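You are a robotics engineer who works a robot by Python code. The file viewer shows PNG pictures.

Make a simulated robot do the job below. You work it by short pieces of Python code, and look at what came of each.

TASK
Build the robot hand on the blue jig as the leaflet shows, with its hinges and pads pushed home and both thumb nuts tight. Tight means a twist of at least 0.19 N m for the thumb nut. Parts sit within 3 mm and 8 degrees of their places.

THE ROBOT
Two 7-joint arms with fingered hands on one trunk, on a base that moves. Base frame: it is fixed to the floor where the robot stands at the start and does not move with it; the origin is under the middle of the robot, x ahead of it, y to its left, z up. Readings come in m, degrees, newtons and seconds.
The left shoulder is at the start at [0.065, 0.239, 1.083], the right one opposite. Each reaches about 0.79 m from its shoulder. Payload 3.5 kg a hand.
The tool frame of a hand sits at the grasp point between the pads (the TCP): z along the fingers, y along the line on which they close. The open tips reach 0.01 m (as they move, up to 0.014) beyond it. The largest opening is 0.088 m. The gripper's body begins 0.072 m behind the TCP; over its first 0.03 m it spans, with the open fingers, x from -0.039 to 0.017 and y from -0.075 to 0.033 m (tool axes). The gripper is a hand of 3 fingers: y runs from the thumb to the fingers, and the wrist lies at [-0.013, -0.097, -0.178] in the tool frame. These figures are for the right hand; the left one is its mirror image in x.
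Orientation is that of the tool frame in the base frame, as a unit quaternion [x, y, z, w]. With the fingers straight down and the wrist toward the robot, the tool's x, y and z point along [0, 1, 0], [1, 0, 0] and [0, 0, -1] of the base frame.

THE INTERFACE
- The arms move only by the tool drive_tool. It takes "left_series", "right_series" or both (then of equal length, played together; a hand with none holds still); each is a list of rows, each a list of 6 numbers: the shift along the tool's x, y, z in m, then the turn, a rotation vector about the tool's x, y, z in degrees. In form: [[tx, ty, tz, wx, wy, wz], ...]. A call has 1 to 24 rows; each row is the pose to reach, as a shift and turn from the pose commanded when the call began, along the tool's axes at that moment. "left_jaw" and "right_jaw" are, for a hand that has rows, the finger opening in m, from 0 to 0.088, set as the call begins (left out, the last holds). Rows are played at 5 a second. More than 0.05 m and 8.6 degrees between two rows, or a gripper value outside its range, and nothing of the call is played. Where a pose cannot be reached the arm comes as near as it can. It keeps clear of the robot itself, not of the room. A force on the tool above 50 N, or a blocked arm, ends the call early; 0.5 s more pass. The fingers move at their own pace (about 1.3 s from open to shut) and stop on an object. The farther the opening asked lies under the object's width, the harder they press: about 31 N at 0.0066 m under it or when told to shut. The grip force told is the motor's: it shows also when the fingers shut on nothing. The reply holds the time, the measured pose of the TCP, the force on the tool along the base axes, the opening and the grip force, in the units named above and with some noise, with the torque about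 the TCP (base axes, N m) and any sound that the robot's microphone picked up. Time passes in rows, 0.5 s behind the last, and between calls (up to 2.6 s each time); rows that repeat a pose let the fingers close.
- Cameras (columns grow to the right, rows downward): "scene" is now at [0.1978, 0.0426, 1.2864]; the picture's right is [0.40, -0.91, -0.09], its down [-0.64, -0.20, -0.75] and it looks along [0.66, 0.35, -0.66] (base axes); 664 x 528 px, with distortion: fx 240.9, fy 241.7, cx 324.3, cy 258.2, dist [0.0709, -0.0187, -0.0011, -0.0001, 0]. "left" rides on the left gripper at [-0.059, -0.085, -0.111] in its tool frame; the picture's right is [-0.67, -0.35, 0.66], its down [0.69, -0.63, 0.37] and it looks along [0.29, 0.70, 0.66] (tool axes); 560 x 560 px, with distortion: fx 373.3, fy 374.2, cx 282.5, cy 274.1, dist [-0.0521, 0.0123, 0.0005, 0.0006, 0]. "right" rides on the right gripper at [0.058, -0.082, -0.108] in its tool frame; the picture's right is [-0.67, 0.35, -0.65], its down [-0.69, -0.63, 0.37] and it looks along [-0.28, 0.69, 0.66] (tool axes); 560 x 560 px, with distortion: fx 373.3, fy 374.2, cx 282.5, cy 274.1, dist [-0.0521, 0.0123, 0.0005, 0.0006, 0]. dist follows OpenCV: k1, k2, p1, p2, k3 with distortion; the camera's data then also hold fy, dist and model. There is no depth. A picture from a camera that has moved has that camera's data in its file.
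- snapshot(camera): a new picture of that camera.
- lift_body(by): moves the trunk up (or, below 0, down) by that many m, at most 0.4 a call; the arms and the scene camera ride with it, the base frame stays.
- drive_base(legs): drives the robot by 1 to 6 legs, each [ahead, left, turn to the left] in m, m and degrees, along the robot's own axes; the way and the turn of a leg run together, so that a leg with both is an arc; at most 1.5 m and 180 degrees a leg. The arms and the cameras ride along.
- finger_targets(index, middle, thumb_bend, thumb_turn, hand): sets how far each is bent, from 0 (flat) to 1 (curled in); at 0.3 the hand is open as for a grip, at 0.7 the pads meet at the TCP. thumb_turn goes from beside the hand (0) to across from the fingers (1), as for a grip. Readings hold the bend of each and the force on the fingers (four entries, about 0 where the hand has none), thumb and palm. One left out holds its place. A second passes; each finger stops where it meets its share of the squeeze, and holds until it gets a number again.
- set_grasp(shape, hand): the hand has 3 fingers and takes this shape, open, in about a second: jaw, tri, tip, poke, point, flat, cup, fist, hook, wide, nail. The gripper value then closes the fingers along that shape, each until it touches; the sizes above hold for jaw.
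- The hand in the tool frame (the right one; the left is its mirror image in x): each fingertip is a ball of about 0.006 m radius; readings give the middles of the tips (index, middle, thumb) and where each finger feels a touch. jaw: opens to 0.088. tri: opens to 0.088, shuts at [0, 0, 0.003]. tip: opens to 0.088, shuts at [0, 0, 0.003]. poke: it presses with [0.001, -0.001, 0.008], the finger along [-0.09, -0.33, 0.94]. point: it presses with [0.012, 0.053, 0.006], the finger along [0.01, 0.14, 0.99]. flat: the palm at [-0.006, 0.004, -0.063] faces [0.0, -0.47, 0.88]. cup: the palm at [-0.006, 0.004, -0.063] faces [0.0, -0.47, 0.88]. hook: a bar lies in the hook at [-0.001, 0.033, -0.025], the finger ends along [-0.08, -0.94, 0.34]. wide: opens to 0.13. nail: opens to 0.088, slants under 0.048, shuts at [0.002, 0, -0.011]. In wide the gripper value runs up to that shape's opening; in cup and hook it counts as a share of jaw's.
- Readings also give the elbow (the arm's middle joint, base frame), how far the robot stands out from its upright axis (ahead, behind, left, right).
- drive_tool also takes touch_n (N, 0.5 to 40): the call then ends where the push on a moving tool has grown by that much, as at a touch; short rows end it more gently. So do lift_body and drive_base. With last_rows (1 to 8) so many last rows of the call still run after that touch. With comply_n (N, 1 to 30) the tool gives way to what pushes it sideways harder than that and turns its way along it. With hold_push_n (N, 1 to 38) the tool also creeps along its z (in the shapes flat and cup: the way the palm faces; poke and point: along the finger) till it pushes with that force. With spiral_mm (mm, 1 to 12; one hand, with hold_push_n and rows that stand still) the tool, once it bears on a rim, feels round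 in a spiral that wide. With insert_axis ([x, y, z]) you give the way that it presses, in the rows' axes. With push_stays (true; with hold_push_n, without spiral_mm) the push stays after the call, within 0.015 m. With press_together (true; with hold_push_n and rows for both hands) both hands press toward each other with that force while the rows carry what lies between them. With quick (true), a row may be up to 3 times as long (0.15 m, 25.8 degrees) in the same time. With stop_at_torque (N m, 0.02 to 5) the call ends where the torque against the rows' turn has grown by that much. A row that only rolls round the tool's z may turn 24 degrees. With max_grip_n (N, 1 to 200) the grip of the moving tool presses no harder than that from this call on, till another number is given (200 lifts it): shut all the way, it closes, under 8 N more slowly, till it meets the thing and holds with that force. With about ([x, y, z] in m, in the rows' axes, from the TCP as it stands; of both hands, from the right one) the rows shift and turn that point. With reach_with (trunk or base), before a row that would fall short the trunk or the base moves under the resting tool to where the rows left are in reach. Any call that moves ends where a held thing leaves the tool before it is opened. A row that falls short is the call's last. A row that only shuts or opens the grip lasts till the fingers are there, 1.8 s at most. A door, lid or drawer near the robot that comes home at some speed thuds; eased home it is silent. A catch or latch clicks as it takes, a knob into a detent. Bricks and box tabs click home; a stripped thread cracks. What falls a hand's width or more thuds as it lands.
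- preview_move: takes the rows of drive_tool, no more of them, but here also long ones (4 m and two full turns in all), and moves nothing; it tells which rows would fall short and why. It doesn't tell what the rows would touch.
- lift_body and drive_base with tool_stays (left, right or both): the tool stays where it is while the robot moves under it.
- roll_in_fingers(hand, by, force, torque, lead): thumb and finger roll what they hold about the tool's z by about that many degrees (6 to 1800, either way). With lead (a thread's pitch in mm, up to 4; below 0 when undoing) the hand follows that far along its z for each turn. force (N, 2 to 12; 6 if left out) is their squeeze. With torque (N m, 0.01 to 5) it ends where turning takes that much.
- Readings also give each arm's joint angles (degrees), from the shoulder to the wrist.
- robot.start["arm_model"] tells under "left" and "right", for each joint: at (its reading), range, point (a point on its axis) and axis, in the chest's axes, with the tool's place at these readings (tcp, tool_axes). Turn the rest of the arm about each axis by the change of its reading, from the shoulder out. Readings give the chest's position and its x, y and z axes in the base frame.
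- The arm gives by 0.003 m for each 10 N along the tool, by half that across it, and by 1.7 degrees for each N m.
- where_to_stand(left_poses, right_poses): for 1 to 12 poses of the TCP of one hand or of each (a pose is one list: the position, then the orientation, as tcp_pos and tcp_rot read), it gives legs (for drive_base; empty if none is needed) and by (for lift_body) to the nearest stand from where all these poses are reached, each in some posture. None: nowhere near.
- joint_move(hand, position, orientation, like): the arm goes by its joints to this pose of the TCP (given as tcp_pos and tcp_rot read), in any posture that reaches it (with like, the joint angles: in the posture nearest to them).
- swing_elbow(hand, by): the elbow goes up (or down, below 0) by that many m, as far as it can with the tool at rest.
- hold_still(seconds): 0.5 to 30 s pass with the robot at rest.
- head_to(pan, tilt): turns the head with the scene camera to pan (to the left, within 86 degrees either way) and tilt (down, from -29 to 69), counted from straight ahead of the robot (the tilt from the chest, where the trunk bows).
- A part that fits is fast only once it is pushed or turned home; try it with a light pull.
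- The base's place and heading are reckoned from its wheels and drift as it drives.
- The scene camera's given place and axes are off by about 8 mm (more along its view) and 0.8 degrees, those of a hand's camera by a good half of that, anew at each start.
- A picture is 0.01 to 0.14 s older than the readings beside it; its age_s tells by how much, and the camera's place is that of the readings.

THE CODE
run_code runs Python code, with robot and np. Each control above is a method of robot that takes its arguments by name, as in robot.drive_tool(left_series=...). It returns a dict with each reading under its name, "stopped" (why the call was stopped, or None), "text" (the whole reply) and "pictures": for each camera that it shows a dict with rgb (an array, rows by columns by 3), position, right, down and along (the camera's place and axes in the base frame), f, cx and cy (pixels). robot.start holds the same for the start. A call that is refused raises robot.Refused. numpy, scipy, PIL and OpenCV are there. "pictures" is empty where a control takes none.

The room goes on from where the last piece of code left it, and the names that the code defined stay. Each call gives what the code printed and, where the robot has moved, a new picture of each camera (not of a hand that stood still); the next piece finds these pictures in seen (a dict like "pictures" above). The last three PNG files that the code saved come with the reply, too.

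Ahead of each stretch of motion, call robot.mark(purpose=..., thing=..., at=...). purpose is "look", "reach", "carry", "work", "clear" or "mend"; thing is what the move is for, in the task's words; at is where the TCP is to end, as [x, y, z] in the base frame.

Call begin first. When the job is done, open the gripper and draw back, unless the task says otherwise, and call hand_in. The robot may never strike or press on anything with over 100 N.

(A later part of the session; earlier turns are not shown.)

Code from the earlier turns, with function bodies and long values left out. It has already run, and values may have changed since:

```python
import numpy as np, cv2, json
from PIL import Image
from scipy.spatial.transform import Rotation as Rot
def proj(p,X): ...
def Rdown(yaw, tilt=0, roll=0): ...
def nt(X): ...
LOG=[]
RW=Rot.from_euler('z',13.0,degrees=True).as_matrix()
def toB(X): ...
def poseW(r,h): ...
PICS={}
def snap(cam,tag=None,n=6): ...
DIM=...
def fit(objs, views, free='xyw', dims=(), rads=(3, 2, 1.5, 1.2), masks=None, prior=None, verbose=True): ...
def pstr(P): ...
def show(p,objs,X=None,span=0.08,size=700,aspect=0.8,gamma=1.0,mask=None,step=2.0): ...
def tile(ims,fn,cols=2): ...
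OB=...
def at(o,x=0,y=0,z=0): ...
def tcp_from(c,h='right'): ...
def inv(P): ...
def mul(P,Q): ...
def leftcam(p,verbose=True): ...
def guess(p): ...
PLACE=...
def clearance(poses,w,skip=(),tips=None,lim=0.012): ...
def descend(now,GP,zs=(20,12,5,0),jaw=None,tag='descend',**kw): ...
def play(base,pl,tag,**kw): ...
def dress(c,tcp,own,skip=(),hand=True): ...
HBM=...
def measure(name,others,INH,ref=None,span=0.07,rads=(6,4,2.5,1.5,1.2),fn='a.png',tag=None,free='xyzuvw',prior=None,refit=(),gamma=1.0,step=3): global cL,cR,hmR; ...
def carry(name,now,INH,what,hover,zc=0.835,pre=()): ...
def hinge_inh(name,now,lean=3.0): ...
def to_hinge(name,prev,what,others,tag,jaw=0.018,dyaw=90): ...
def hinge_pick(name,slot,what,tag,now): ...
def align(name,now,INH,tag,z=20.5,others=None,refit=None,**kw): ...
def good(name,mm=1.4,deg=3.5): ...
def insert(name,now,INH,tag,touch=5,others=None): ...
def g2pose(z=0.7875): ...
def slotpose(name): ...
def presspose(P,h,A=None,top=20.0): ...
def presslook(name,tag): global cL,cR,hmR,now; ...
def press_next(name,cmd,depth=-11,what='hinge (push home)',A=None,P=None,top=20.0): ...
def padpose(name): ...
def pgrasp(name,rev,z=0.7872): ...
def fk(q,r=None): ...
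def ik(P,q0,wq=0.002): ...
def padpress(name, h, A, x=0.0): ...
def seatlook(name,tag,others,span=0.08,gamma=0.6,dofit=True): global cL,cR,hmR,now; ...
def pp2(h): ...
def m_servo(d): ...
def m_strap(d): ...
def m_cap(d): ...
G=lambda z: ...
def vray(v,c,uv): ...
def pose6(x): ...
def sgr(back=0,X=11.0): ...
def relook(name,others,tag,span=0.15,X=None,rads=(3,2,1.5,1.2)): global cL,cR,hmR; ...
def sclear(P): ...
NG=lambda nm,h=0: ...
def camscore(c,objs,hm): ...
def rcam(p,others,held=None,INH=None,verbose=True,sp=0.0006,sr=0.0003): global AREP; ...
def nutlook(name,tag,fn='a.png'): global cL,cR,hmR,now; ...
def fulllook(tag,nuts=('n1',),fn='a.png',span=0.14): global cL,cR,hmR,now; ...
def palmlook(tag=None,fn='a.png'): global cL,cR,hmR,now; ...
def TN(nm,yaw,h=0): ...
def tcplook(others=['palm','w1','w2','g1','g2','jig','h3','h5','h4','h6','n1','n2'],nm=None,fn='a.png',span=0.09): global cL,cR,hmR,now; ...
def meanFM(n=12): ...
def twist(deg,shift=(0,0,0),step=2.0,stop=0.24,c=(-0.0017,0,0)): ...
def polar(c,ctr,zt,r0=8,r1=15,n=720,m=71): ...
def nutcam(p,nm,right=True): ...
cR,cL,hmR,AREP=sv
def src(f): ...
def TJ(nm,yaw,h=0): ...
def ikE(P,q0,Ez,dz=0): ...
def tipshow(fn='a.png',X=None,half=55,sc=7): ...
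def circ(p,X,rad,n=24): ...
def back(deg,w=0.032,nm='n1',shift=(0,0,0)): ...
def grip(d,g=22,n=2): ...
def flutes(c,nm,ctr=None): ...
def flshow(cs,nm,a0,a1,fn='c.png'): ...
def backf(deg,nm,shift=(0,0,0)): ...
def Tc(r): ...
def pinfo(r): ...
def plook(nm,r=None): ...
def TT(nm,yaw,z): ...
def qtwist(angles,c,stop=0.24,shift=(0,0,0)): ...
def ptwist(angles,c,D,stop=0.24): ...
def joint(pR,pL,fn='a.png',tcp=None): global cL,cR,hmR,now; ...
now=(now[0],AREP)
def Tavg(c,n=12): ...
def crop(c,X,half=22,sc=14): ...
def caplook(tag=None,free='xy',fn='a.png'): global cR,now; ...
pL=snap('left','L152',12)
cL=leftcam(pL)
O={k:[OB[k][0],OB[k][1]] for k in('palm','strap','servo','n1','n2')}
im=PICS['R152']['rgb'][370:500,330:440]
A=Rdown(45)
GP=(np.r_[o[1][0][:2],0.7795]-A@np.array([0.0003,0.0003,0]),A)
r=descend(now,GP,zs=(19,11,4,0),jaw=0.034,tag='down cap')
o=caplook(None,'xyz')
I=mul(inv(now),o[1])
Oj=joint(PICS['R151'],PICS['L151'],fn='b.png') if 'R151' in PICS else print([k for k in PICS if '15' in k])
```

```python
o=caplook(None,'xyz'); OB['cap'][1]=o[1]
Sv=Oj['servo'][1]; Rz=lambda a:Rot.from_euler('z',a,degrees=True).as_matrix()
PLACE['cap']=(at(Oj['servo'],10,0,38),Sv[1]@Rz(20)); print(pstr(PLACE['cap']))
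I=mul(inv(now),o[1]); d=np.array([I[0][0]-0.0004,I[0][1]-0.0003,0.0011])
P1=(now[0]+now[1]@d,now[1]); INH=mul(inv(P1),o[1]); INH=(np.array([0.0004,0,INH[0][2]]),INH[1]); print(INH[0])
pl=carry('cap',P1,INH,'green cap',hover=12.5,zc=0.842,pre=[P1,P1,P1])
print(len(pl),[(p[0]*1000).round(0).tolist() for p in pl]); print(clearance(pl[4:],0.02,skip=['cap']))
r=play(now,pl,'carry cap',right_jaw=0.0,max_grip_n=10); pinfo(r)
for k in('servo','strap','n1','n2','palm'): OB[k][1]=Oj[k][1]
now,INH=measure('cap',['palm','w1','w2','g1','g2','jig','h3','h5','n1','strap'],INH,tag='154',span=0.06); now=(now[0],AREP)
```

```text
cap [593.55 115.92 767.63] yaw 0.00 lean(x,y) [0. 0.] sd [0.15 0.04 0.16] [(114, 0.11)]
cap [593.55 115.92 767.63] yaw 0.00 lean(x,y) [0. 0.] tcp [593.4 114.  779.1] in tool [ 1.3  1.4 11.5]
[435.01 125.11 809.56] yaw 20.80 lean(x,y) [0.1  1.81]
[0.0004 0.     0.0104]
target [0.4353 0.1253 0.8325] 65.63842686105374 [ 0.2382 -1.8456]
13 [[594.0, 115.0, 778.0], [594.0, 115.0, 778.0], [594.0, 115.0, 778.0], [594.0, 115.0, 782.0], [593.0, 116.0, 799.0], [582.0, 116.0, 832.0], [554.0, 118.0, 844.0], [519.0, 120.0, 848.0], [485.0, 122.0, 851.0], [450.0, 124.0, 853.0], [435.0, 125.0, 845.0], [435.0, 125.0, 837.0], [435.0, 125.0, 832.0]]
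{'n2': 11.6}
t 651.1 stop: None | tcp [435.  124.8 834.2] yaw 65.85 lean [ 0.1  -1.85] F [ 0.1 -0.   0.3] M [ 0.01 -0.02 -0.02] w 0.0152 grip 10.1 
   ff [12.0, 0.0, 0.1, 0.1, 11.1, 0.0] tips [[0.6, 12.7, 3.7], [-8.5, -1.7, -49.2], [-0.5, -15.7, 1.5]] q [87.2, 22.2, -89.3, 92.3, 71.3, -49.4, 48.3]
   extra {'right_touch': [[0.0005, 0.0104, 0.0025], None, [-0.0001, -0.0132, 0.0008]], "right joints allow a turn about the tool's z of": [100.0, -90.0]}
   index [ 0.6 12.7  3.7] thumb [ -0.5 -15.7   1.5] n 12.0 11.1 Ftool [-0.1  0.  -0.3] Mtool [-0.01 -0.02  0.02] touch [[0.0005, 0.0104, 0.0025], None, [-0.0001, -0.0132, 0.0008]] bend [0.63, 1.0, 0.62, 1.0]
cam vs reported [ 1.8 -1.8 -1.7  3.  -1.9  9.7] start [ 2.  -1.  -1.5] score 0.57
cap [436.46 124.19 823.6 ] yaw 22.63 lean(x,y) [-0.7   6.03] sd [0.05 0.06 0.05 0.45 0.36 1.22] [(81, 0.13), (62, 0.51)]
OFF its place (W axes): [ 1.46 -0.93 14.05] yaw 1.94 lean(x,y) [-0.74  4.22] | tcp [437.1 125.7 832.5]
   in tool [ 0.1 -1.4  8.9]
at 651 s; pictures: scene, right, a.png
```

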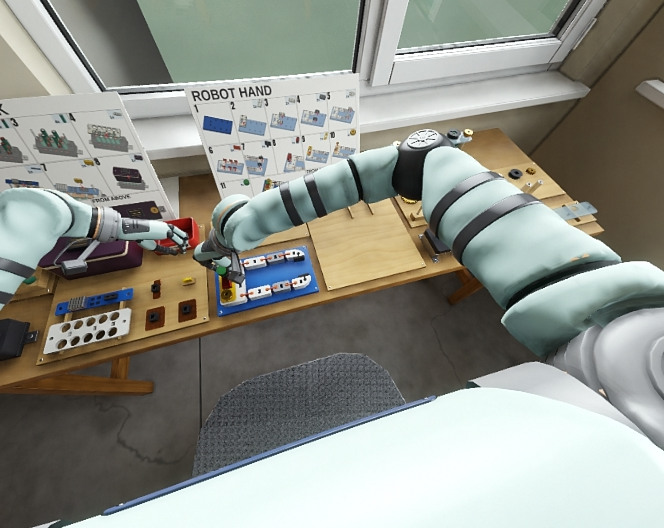

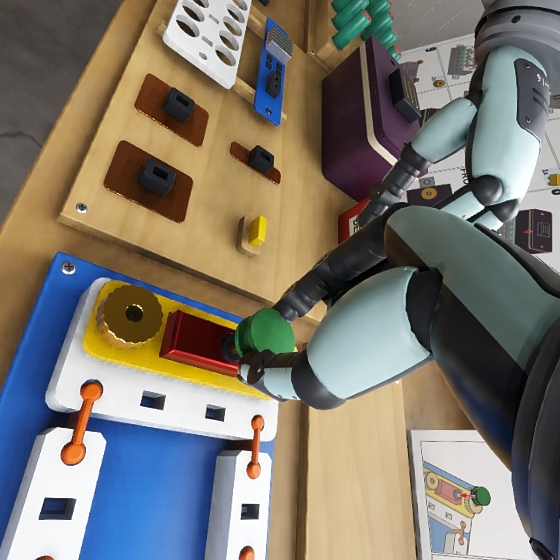

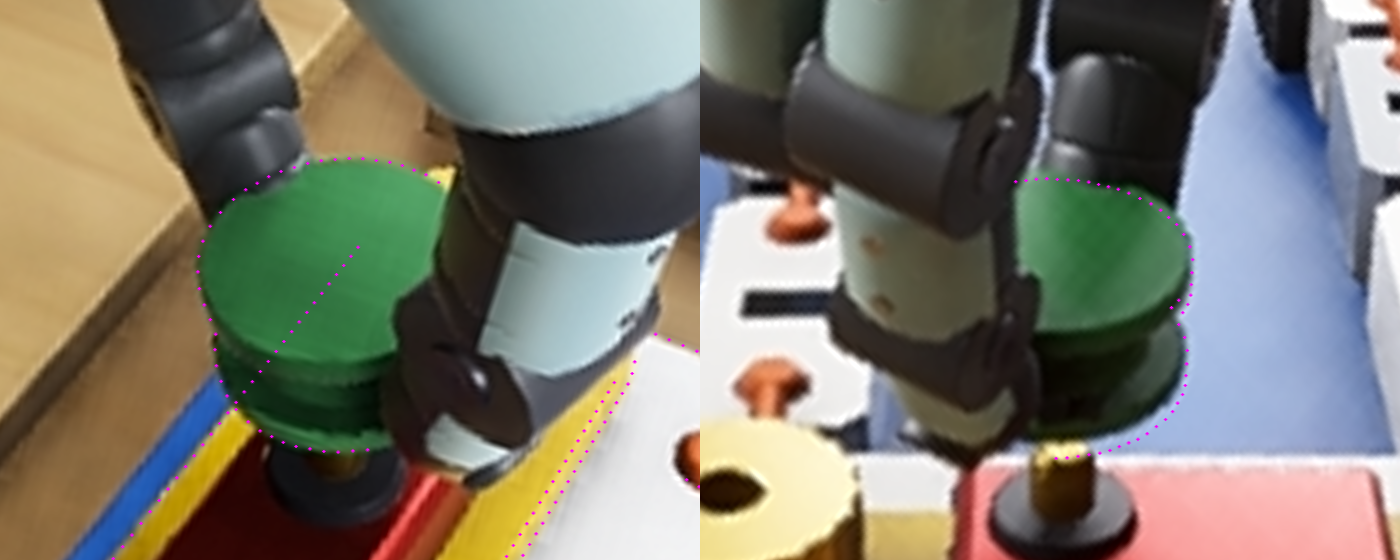

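```python
c1=dress(cR,now,True,skip=['cap']); c2=dress(cL,now,False,skip=['cap'])
best=[]
for lx in(-8,0,8):
  for ly in(-10,-4,2):
    R0=Rot.from_rotvec([-ly,lx,0],degrees=True).as_matrix()@Rz(22)
    ctr=OB['cap'][1][0]+OB['cap'][1][1][:,2]*0.010
    o=['cap',(ctr-R0[:,2]*0.010,R0)]
    fit([o],[c1,c2],'xyzuv',masks=[HBM,None],rads=(3,2,1.5),verbose=False)
    fit([o],[c1,c2],'xyzuv',masks=[HBM,None],rads=(1.5,1.2),verbose=True); best.append(o)
tile([crop(c_,PLACE['cap'][0]+[0,0,0.014],50,8) for c_ in (cR,cL)],'b.png')
```

```text
cap [436.09 124.23 823.99] yaw 22.06 lean(x,y) [1.12 0.8 ] sd [0.06 0.07 0.05 0.48 0.4 ] [(76, 0.19), (65, 0.46)]
cap [436.08 124.22 824.  ] yaw 22.07 lean(x,y) [1.17 0.86] sd [0.06 0.07 0.05 0.49 0.4 ] [(76, 0.19), (65, 0.41)]
cap [436.46 124.18 823.6 ] yaw 22.33 lean(x,y) [-0.68  6.07] sd [0.05 0.06 0.05 0.44 0.35] [(81, 0.12), (62, 0.51)]
cap [436.07 124.21 824.  ] yaw 21.95 lean(x,y) [1.24 0.97] sd [0.06 0.07 0.05 0.5  0.39] [(77, 0.19), (64, 0.45)]
cap [436.08 124.22 823.99] yaw 21.97 lean(x,y) [1.16 0.85] sd [0.06 0.07 0.05 0.48 0.4 ] [(76, 0.19), (65, 0.44)]
cap [436.47 124.2  823.59] yaw 21.90 lean(x,y) [-0.66  5.96] sd [0.05 0.06 0.06 0.44 0.36] [(81, 0.14), (62, 0.49)]
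cap [436.07 124.2  824.01] yaw 21.81 lean(x,y) [1.26 1.04] sd [0.06 0.07 0.05 0.5  0.39] [(77, 0.19), (64, 0.5)]
cap [436.08 124.22 824.  ] yaw 21.89 lean(x,y) [1.2 0.9] sd [0.06 0.07 0.05 0.48 0.4 ] [(77, 0.19), (65, 0.43)]
cap [436.07 124.2  824.01] yaw 21.91 lean(x,y) [1.25 1.02] sd [0.06 0.07 0.05 0.48 0.39] [(77, 0.19), (65, 0.49)]
at 651 s; pictures: b.png
```

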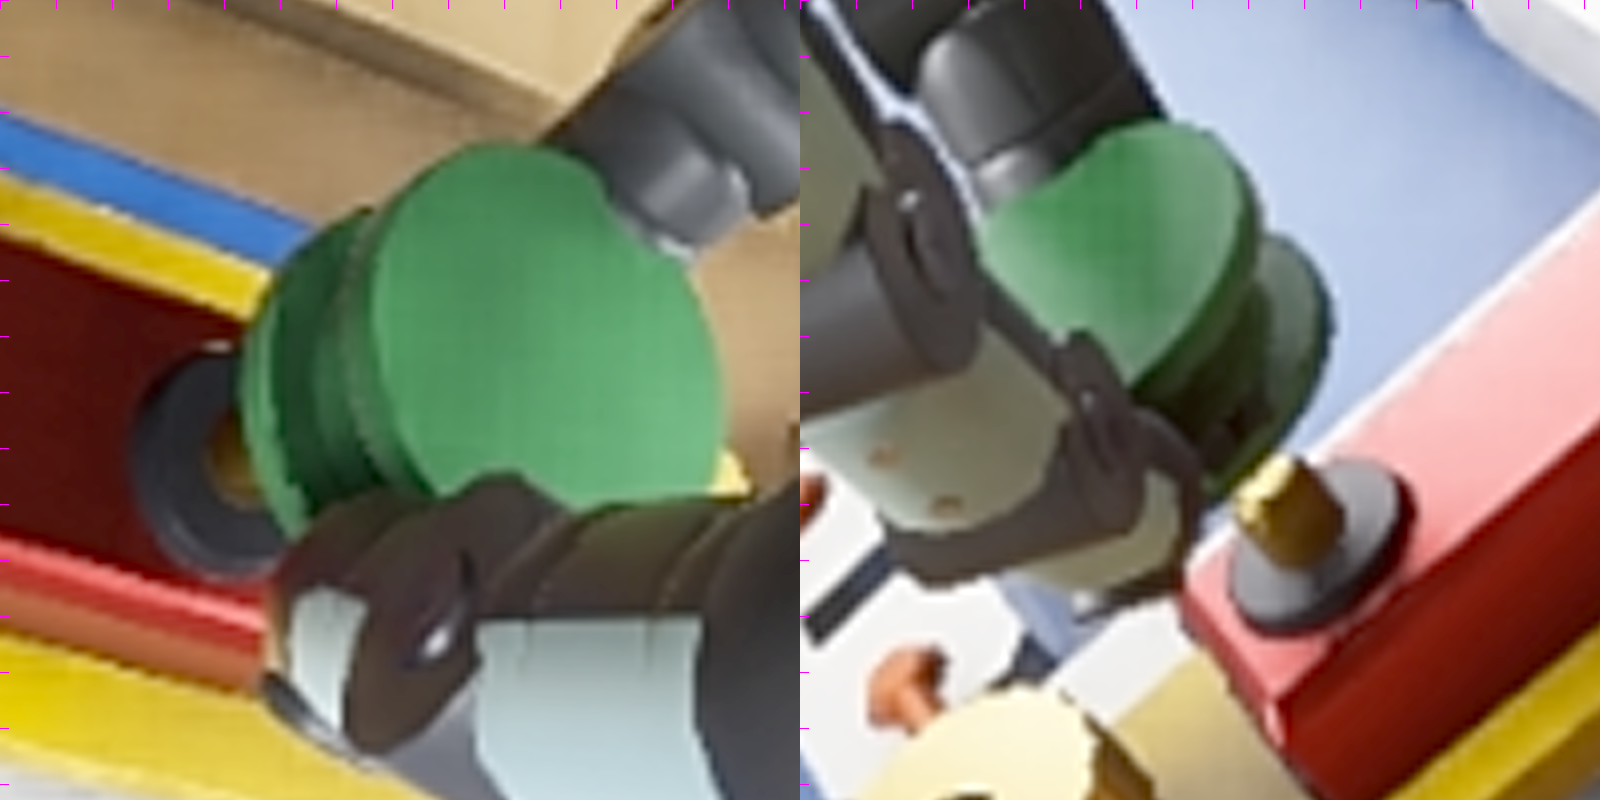

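```python
OB['cap'][1]=best[1][1]; now_i=tcp_from(cR); INH=mul(inv(now_i),OB['cap'][1]); print('in tool',pstr(INH))
c1=dress(cR,now,True); c2=dress(cL,now,False)
# shaft + boss circles drawn at the planned place
def circs(c,P,im_sc=8,half=50):
    X=PLACE['cap'][0]+[0,0,0.012]; im=crop(c,X,half,im_sc); u=proj(c,np.array([X]))[0]
    th=np.radians(np.arange(0,360,8))
    def draw(P,r,z,col):
        Q=(np.c_[r*np.cos(th),r*np.sin(th),np.full(len(th),z)]*1e-3)@P[1].T+P[0]
        for p in (proj(c,Q)-u+half)*im_sc: cv2.circle(im,(int(round(p[0])),int(round(p[1]))),1,col,-1)
    for r_,z in((7,-2),(7,0),(2.9,0),(2.9,6.5)): draw(P,r_,z,(0,255,255))
    for r_,z in((12,0),(12,12)): draw(OB['cap'][1],r_,z,(255,0,255))
    return im
tile([circs(c_,PLACE['cap']) for c_ in (cR,cL)],'a.png')
```

```text
in tool [ 0.45 -1.57  8.5 ] yaw 134.26 lean(x,y) [-1.69 -0.23]
at 651 s; pictures: a.png
```

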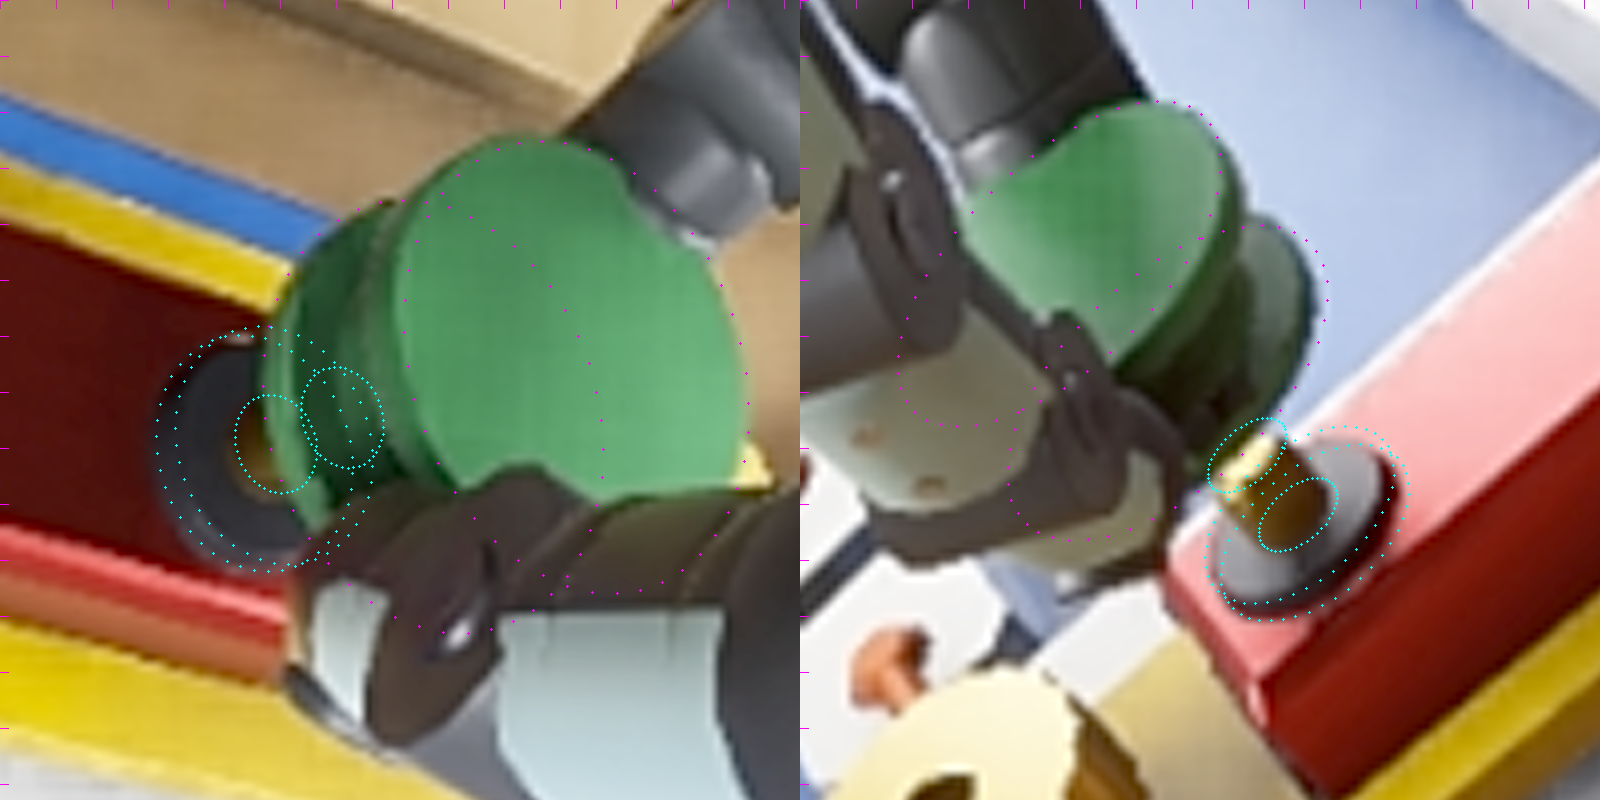

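```python
from scipy.optimize import least_squares
from scipy.ndimage import map_coordinates
def greenness(c):
    a=c['rgb'].astype(float)+6; return (a[...,1]-0.5*(a[...,0]+a[...,2]))/a.sum(-1)
def edgepts(c,P,r,z,a0,a1,mode,n=40,rad=3.0):
    th=np.radians(np.linspace(a0,a1,n)); f=lambda rr:(np.c_[rr*np.cos(th),rr*np.sin(th),np.full(n,z)]*1e-3)@P[1].T+P[0]
    u=proj(c,f(r)); th2=th+0.01; u2=proj(c,(np.c_[r*np.cos(th2),r*np.sin(th2),np.full(n,z)]*1e-3)@P[1].T+P[0]); t=u2-u; t/=np.linalg.norm(t,axis=1)[:,None]; nn=np.c_[t[:,1],-t[:,0]]
    s=np.arange(-rad,rad+0.01,0.1); im=cv2.GaussianBlur(c['rgb'].astype(np.float32),(0,0),0.5); out=[]
    for p,q in zip(u,nn):
        pr=np.stack([map_coordinates(im[...,k],[p[1]+s*q[1],p[0]+s*q[0]],order=3) for k in range(3)],1); g=np.linalg.norm(np.gradient(pr,axis=0),axis=1); k=g.argmax()
        if 2<k<len(s)-3 and g[k]>0.8: out.append(p+s[k]*q)
    return np.array(out)
P=(OB['cap'][1][0],Rot.from_rotvec([-0.9,1.2,0],degrees=True).as_matrix())
def az(c): d=c['position']-P[0]; return np.degrees(np.arctan2(d[1],d[0])),np.degrees(np.arctan2(d[2],np.hypot(d[0],d[1]))),np.linalg.norm(d)
print(az(cR),az(cL))
aR,aL=az(cR)[0],az(cL)[0]
sets=[(cR,'top',edgepts(cR,P,12,12,aR-150,aR+10,0)),(cR,'top',edgepts(cR,P,12,12,aR+125,aR+160,0,12)),(cR,'bot',edgepts(cR,P,12,0,aR-70,aR+15,0,25)),
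      (cL,'top',edgepts(cL,P,12,12,aL+100,aL+200,0,25)),(cL,'top',edgepts(cL,P,12,11.3,aL-5,aL+60,0,18,2.0)),(cL,'bot',edgepts(cL,P,11.7,0.3,aL+25,aL+80,0,18,2.5))]
def res(x,sp=False):
    Rm=Rot.from_rotvec([-x[4],x[3],0],degrees=True).as_matrix(); th=np.radians(np.arange(0,360,0.5)); out=[]
    for c,k,E in sets:
        r_,z=(x[5],x[6]) if k=='top' else (x[5],0)
        U=proj(c,(np.c_[r_*np.cos(th),r_*np.sin(th),np.full(len(th),z)]@Rm.T+x[:3])*1e-3); ctr=U.mean(0)
        D=np.linalg.norm(E[:,None]-U[None],axis=2); j=D.argmin(1); t=U[(j+1)%720]-U[j-1]; t/=np.linalg.norm(t,axis=1)[:,None]
        out.append(((E-U[j])*np.c_[t[:,1],-t[:,0]]).sum(1))
    return out if sp else np.concatenate(out)
s=least_squares(res,np.r_[P[0]*1000,1.2,0.9,12,12],loss='soft_l1',f_scale=0.2,diff_step=None,x_scale=1.0)
print(s.x.round(2),[ (len(o_),round(float(np.median(abs(o_))),2)) for o_ in res(s.x,True)])
x=s.x; ims=[]
for c in (cR,cL):
    X=PLACE['cap'][0]+[0,0,0.018]; im=crop(c,X,40,10); u=proj(c,np.array([X]))[0]; Rm=Rot.from_rotvec([-x[4],x[3],0],degrees=True).as_matrix(); th=np.radians(np.arange(0,360,6))
    for z in(0,x[6]):
        for p in (proj(c,(np.c_[x[5]*np.cos(th),x[5]*np.sin(th),np.full(len(th),z)]@Rm.T+x[:3])*1e-3)-u+40)*10: cv2.circle(im,(int(p[0]),int(p[1])),1,(255,0,255),-1)
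    for c_,k,E in sets:
        if c_ is c:
            for p in (E-u+40)*10: cv2.circle(im,(int(p[0]),int(p[1])),2,(255,255,0),-1)
    ims.append(im)
tile(ims,'a.png')
```

```text
(np.float64(-149.26105499411076), np.float64(50.00617316166195), np.float64(0.16741511502174805)) (np.float64(90.06637198386387), np.float64(32.722228034532826), np.float64(0.20845358918739548))
[436.09 124.01 824.62  -0.22   3.07  12.05  11.35] [(37, 0.48), (11, 0.59), (22, 0.24), (22, 0.42), (16, 0.2), (18, 0.64)]
at 651 s; pictures: a.png
```

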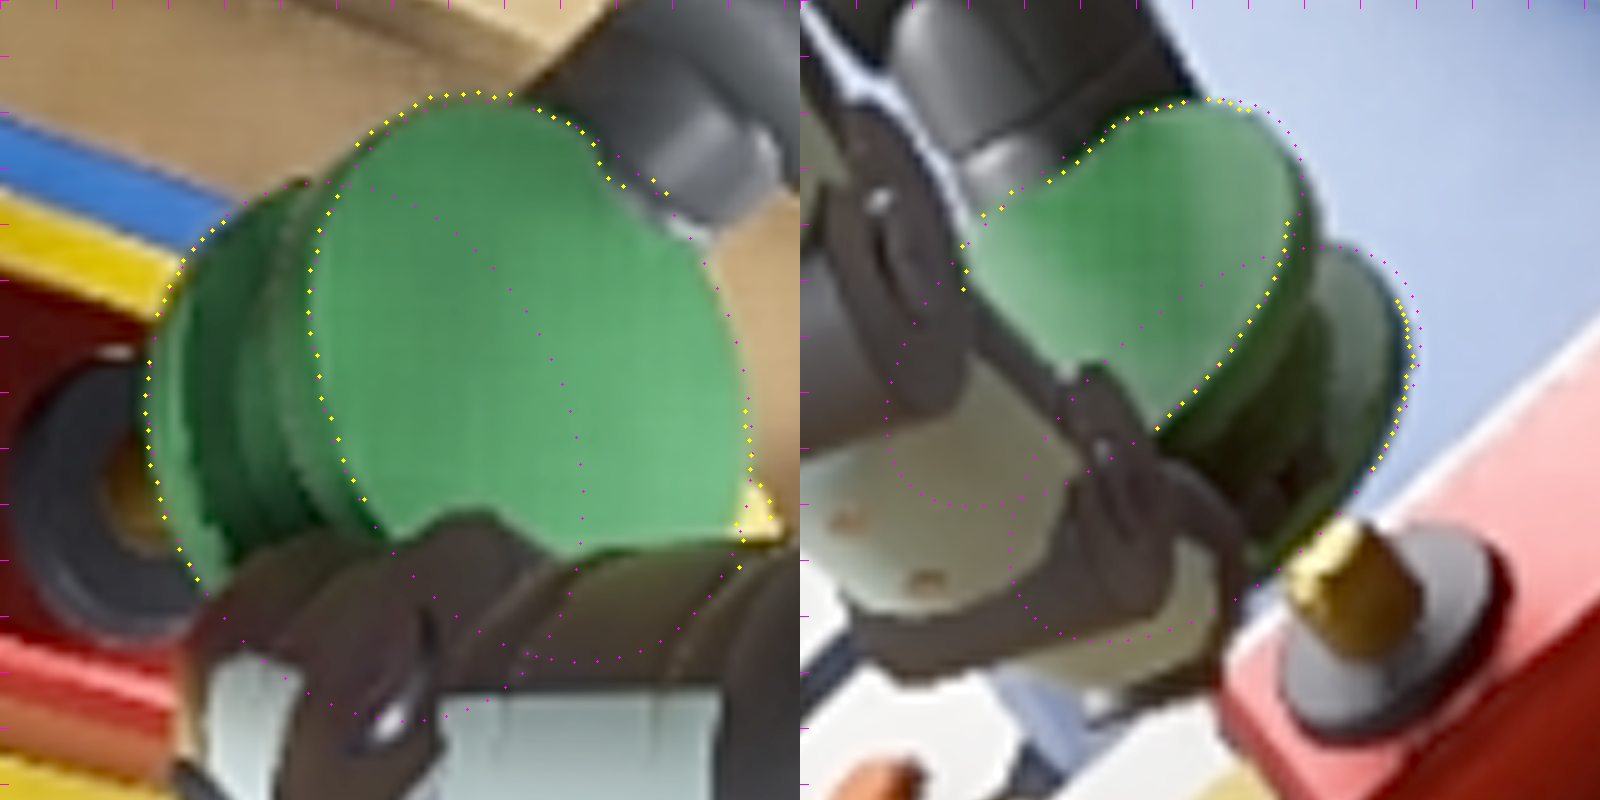

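```python
PLACE['cap']=(PLACE['cap'][0]+[0.0003,-0.0001,0],PLACE['cap'][1])
OB['cap'][1]=(np.array([436.1,124.1,824.2])*1e-3,Rot.from_rotvec([-2.0,0.3,0],degrees=True).as_matrix()@Rz(21))
INH=mul(inv((now[0],now_i[1])),OB['cap'][1]); print(pstr(INH))
Pn=PLACE['cap']; axis=Pn[1][:,2]
def capgoal(h): 
    return (now[0]+(Pn[0]+axis*h*1e-3-OB['cap'][1][0]),now[1])
robot.mark(purpose='carry',thing='green cap',at=list(toB(capgoal(0)[0])))
r=play(now,[capgoal(h) for h in (12.5,10,8)],'align cap'); pinfo(r)
now,INH=measure('cap',['palm','w1','w2','g1','g2','jig','h3','h5','n1','strap'],INH,tag='155',span=0.06,free='xyz',rads=(3,2,1.5)); now_i=now; now=(now[0],AREP)
tile([circs(c_,PLACE['cap']) for c_ in (cR,cL)],'b.png')
```

```text
[ 0.38 -1.68  8.3 ] yaw 135.36 lean(x,y) [-0.44  0.47]
t 652.0 stop: None | tcp [434.3 123.9 825.9] yaw 65.85 lean [ 0.1  -1.85] F [ 0.5 -0.1  0.6] M [ 0.01 -0.   -0.01] w 0.0152 grip 10.0 
   ff [12.1, 0.1, 0.0, 0.1, 11.2, 0.0] tips [[0.6, 12.7, 3.7], [-8.5, -1.7, -49.2], [-0.5, -15.7, 1.5]] q [86.4, 21.8, -89.5, 91.8, 70.2, -49.0, 48.3]
   extra {'right_touch': [[0.0011, 0.0107, 0.002], None, [-0.0006, -0.0126, 0.0005]], "right joints allow a turn about the tool's z of": [90.0, -90.0]}
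   index [ 0.6 12.7  3.7] thumb [ -0.5 -15.7   1.5] n 12.1 11.2 Ftool [-0.5  0.1 -0.6] Mtool [-0.01  0.    0.01] touch [[0.0011, 0.0107, 0.002], None, [-0.0006, -0.0126, 0.0005]] bend [0.63, 1.0, 0.62, 1.0]
cam vs reported [ 1.7 -1.9 -1.3  3.5 -0.6  8.6] start [ 2.  -1.  -1.5] score 0.57
cap [435.26 124.49 817.15] yaw 21.00 lean(x,y) [0.33 2.03] sd [0.04 0.06 0.06] [(80, 0.27), (58, 0.53)]
OFF its place (W axes): [-0.05 -0.53  7.6 ] yaw 0.20 lean(x,y) [0.23 0.21] | tcp [436.1 125.9 825.8]
   in tool [ 0.3 -1.4  8.6]
at 652 s; pictures: scene, right, a.png, b.png
```

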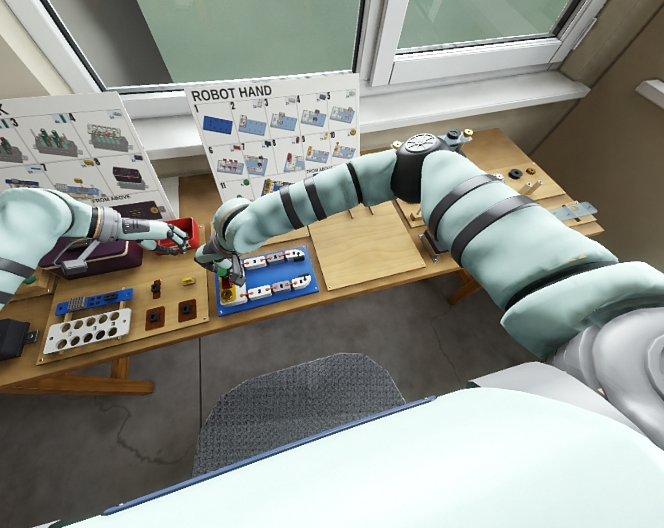

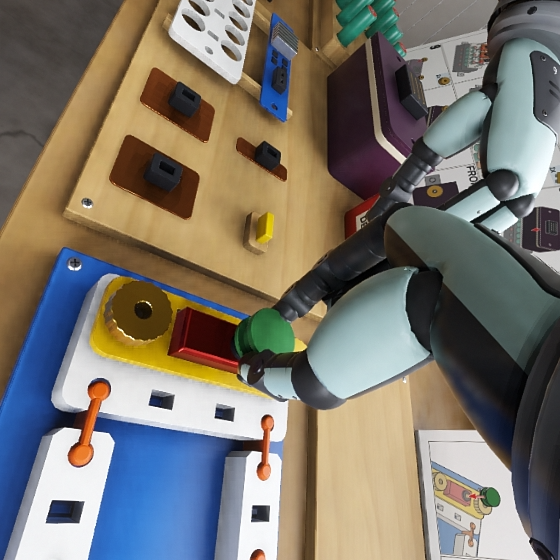

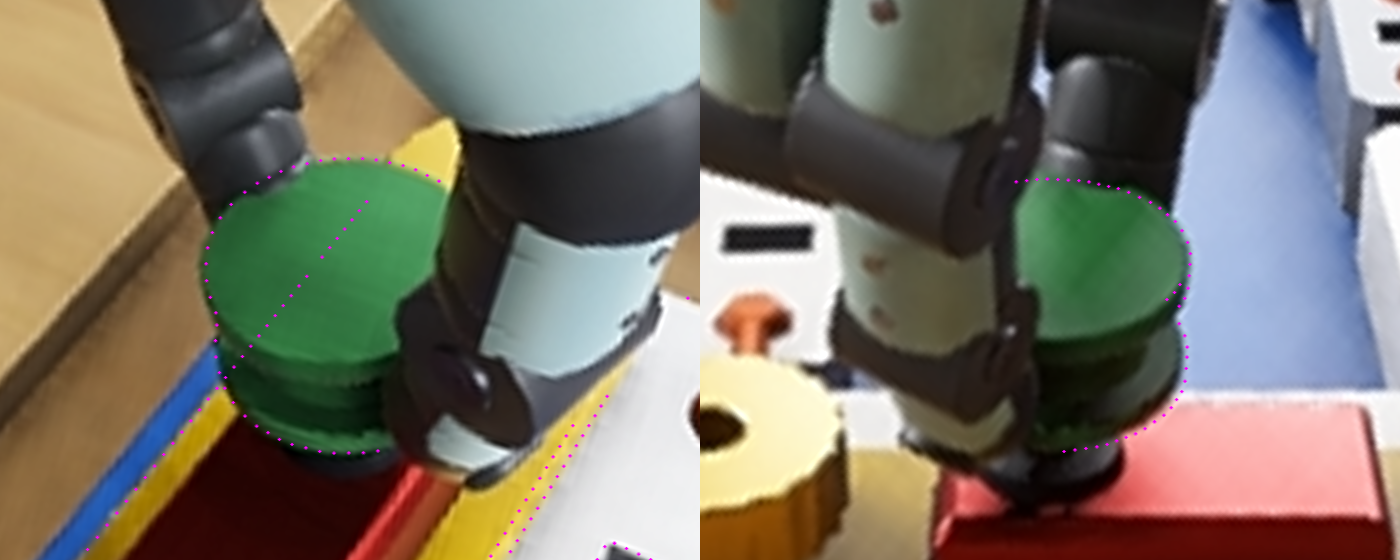

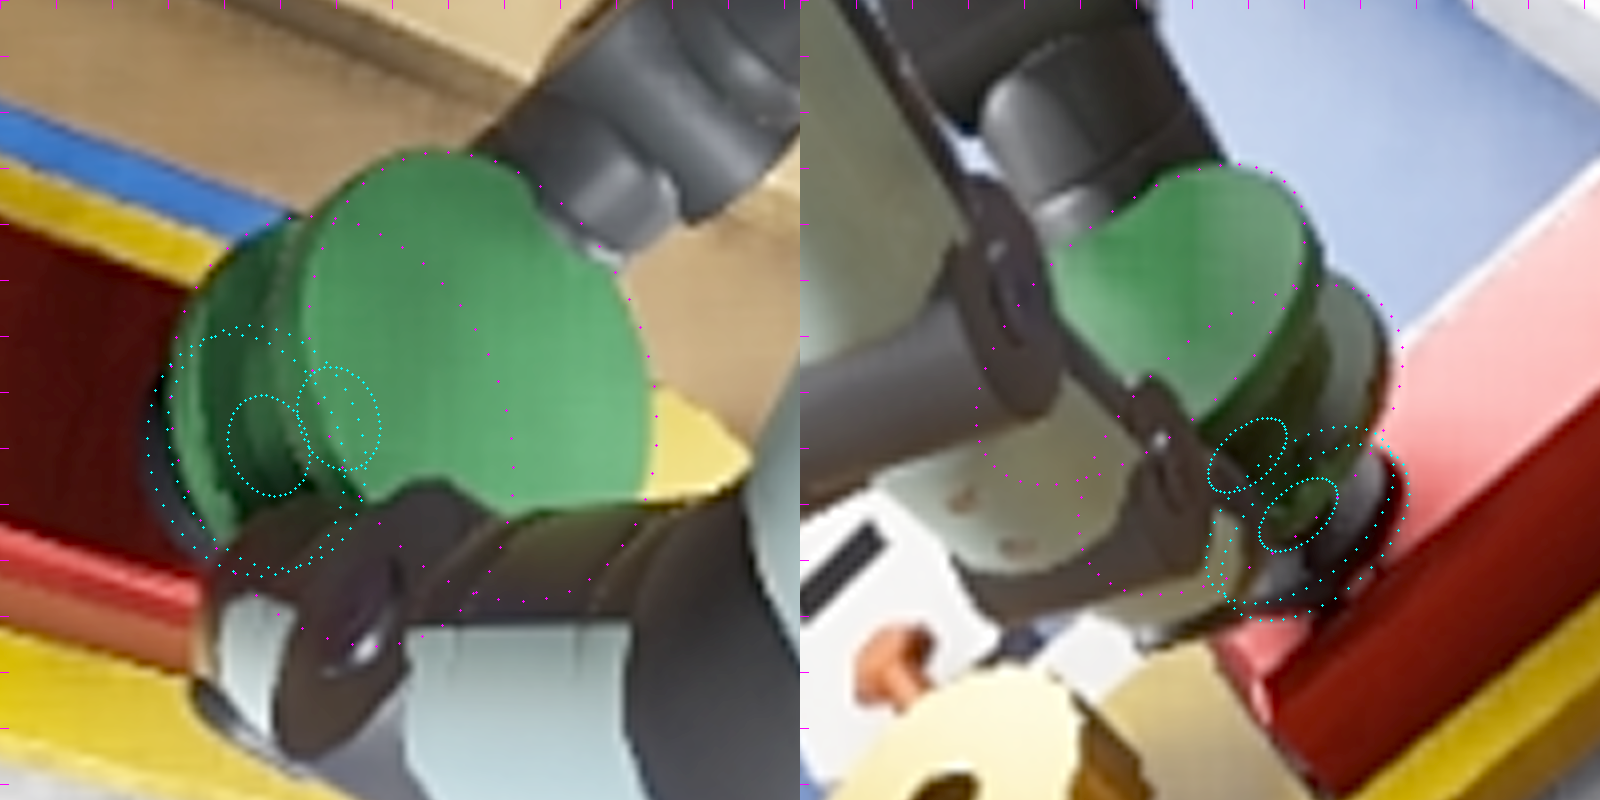

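```python
r=play(now,[capgoal(h) for h in (6.3,5,3.5,2,0.5,-1,-2)],'down',touch_n=4.0); pinfo(r)
print([l for l in r['text'].split('\n') if any(w in l for w in('sound','hear','click'))])
now,INH=measure('cap',['palm','w1','w2','g1','g2','jig','h3','h5','n1','strap'],INH,tag='156',span=0.06,free='xyz',rads=(3,2,1.5)); now_i=now; now=(now[0],AREP)
tile([circs(c_,PLACE['cap']) for c_ in (cR,cL)],'b.png')
```

```text
t 654.0 stop: stopped in row 7 (right hand): the force on the tool changed by as much as was asked; the commanded pose now lies on the row's line, as far along as the tool got | tcp [434.4 124.9 819.6] yaw 65.85 lean [ 0.18 -1.63] F [-0.1  0.2  1. ] M [ 0.04  0.   -0.03] w 0.0151 grip 9.7 
   ff [14.2, 0.1, 0.0, 0.0, 10.8, 0.0] tips [[0.6, 12.7, 3.7], [-8.5, -1.7, -49.2], [0.0, -14.7, 1.5]] q [85.3, 21.2, -89.7, 91.1, 68.9, -48.5, 48.3]
   extra {'right_touch': [[0.0013, 0.0108, 0.0033], None, [0.0001, -0.0121, 0.0009]], "right joints allow a turn about the tool's z of": [100.0, -90.0], 'heard': 'snap', 'stopped in row 7 (right hand)': "the force on the tool changed by as much as was asked; the commanded pose now lies on the row's line, as far along as the tool got"}
   index [ 0.6 12.7  3.7] thumb [  0.  -14.7   1.5] n 14.2 10.8 Ftool [ 0.2  0.1 -1. ] Mtool [-0.04  0.02  0.03] touch [[0.0013, 0.0108, 0.0033], None, [0.0001, -0.0121, 0.0009]] bend [0.63, 1.0, 0.62, 1.0]
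['heard: snap']
cam vs reported [ 1.1 -2.8 -1.7 11.5 -4.1  5. ] start [ 1.  -1.   0.5] score 0.49
cap [434.66 125.12 809.5 ] yaw 20.80 lean(x,y) [0.1  1.37] sd [0.03 0.05 0.04] [(74, 0.24), (58, 0.24)]
OFF its place (W axes): [-0.65  0.11 -0.06] yaw -0.01 lean(x,y) [-0.   -0.44] | tcp [435.6 126.3 817.9]
   in tool [ 0.5 -1.4  8.4]
at 654 s; pictures: scene, right, a.png, b.png
```

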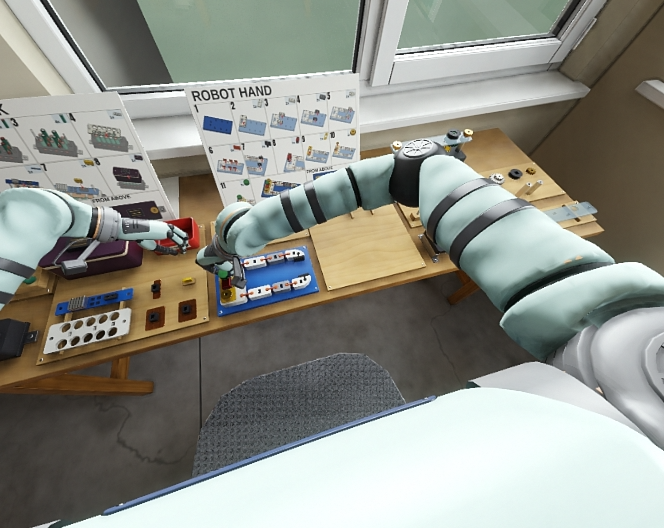

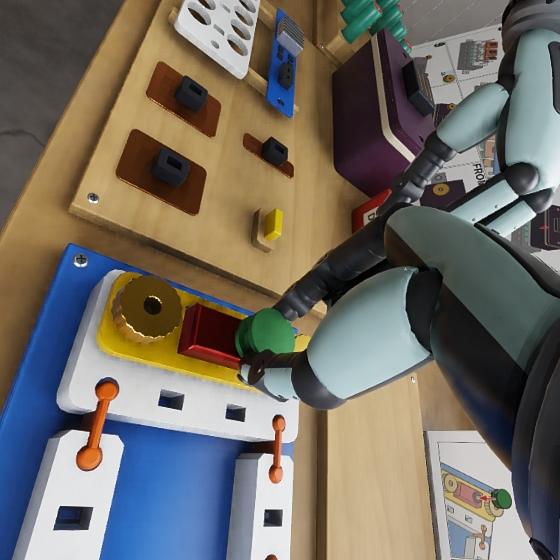

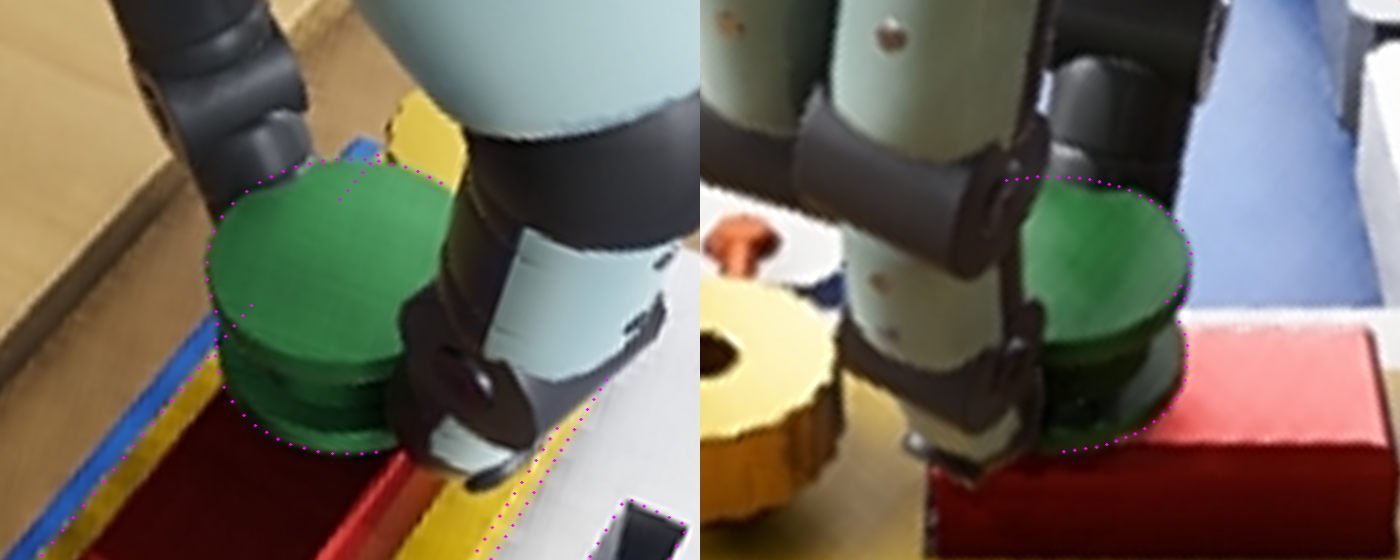

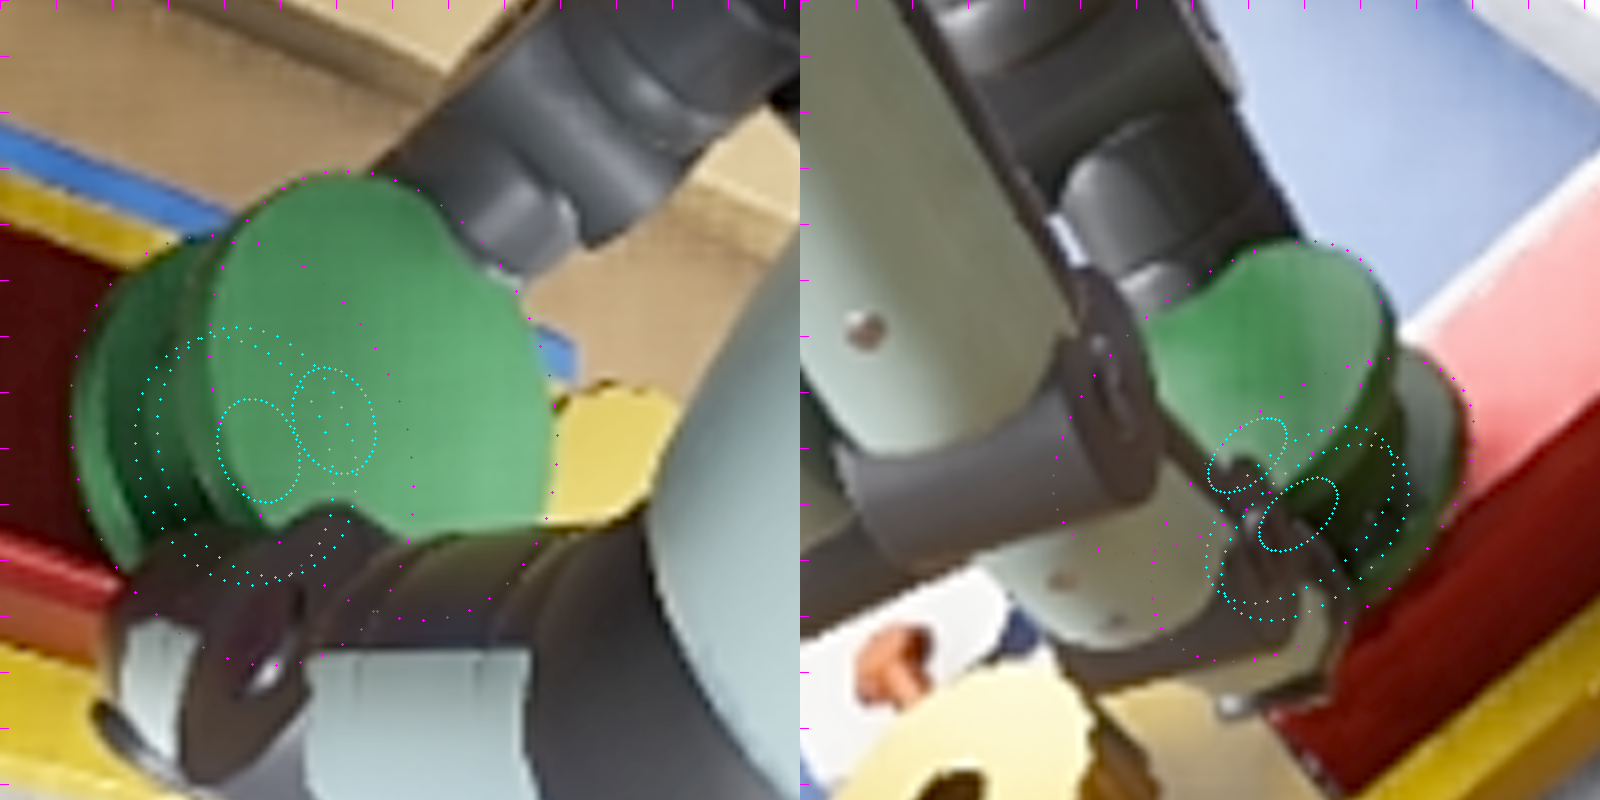

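```python
for i,(t,r) in enumerate(LOG):
    h=[l for l in r['text'].split('\n') if 'heard' in l or 'sound' in l]
    if h or 'press' in t:
        T,A=poseW(r,'right'); print(i,t,r['time'],(T*1000).round(1),'F',(np.array(r['right_wrist_force'])@RW).round(1),h)
print({k:(PLACE[k][0]*1000).round(1).tolist() for k in PLACE})
```

```text
73 press h2 202.3 [377.6 -18.9 798.1] F [ 1.3 -1.1 13.8] []
74 press h2 204.3 [381.6 -20.6 799. ] F [-2.5  1.3 22.7] []
75 press h3 206.4 [380.8  27.8 798.8] F [-3.7 -1.9 27.9] []
76 press h4 208.8 [380.6  84.3 799.3] F [-0.3 -4.5 24.6] []
77 press h6 211.3 [463.2  86.5 798.8] F [-1.7 -2.  19.8] []
78 press h5 213.6 [464.4  29.4 798.7] F [ 0.6 -0.9 20.8] []
79 press h1 215.9 [465.9 -19.4 799.8] F [-2.3  0.6 23.5] []
86 press p1 231.3 [397.5 -51.8 799.3] F [ 1.1 -2.5 24.9] []
101 press p2 252.9 [453.5 -55.1 800.2] F [ 4.5 -0.5 25.1] []
235 down 654.0 [434.4 124.9 819.6] F [-0.1  0.2  1. ] ['heard: snap']
{'w1': [468.0, 57.8, 771.5], 'w2': [384.1, 56.5, 771.5], 'g1': [384.8, 3.5, 771.5], 'g2': [468.8, 4.8, 771.5], 'tF': [469.6, -44.2, 771.5], 'tN': [385.6, -45.5, 771.5], 'h6': [467.5, 86.7, 771.5], 'h5': [468.8, 28.5, 771.5], 'h1': [469.2, -19.3, 771.5], 'h4': [383.6, 85.6, 771.5], 'h3': [384.5, 27.3, 771.5], 'h2': [385.8, -20.8, 771.5], 'p1': [388.6, -56.4, 771.5], 'p2': [466.6, -55.0, 771.5], 'servo': [425.2, 125.1, 771.5], 'strap': [425.2, 125.1, 792.3], 'n1': [385.2, 124.5, 797.0], 'n2': [465.2, 125.7, 797.0], 'cap': [435.3, 125.0, 809.6]}
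at 654 s; pictures: none, as the robot has not moved
```

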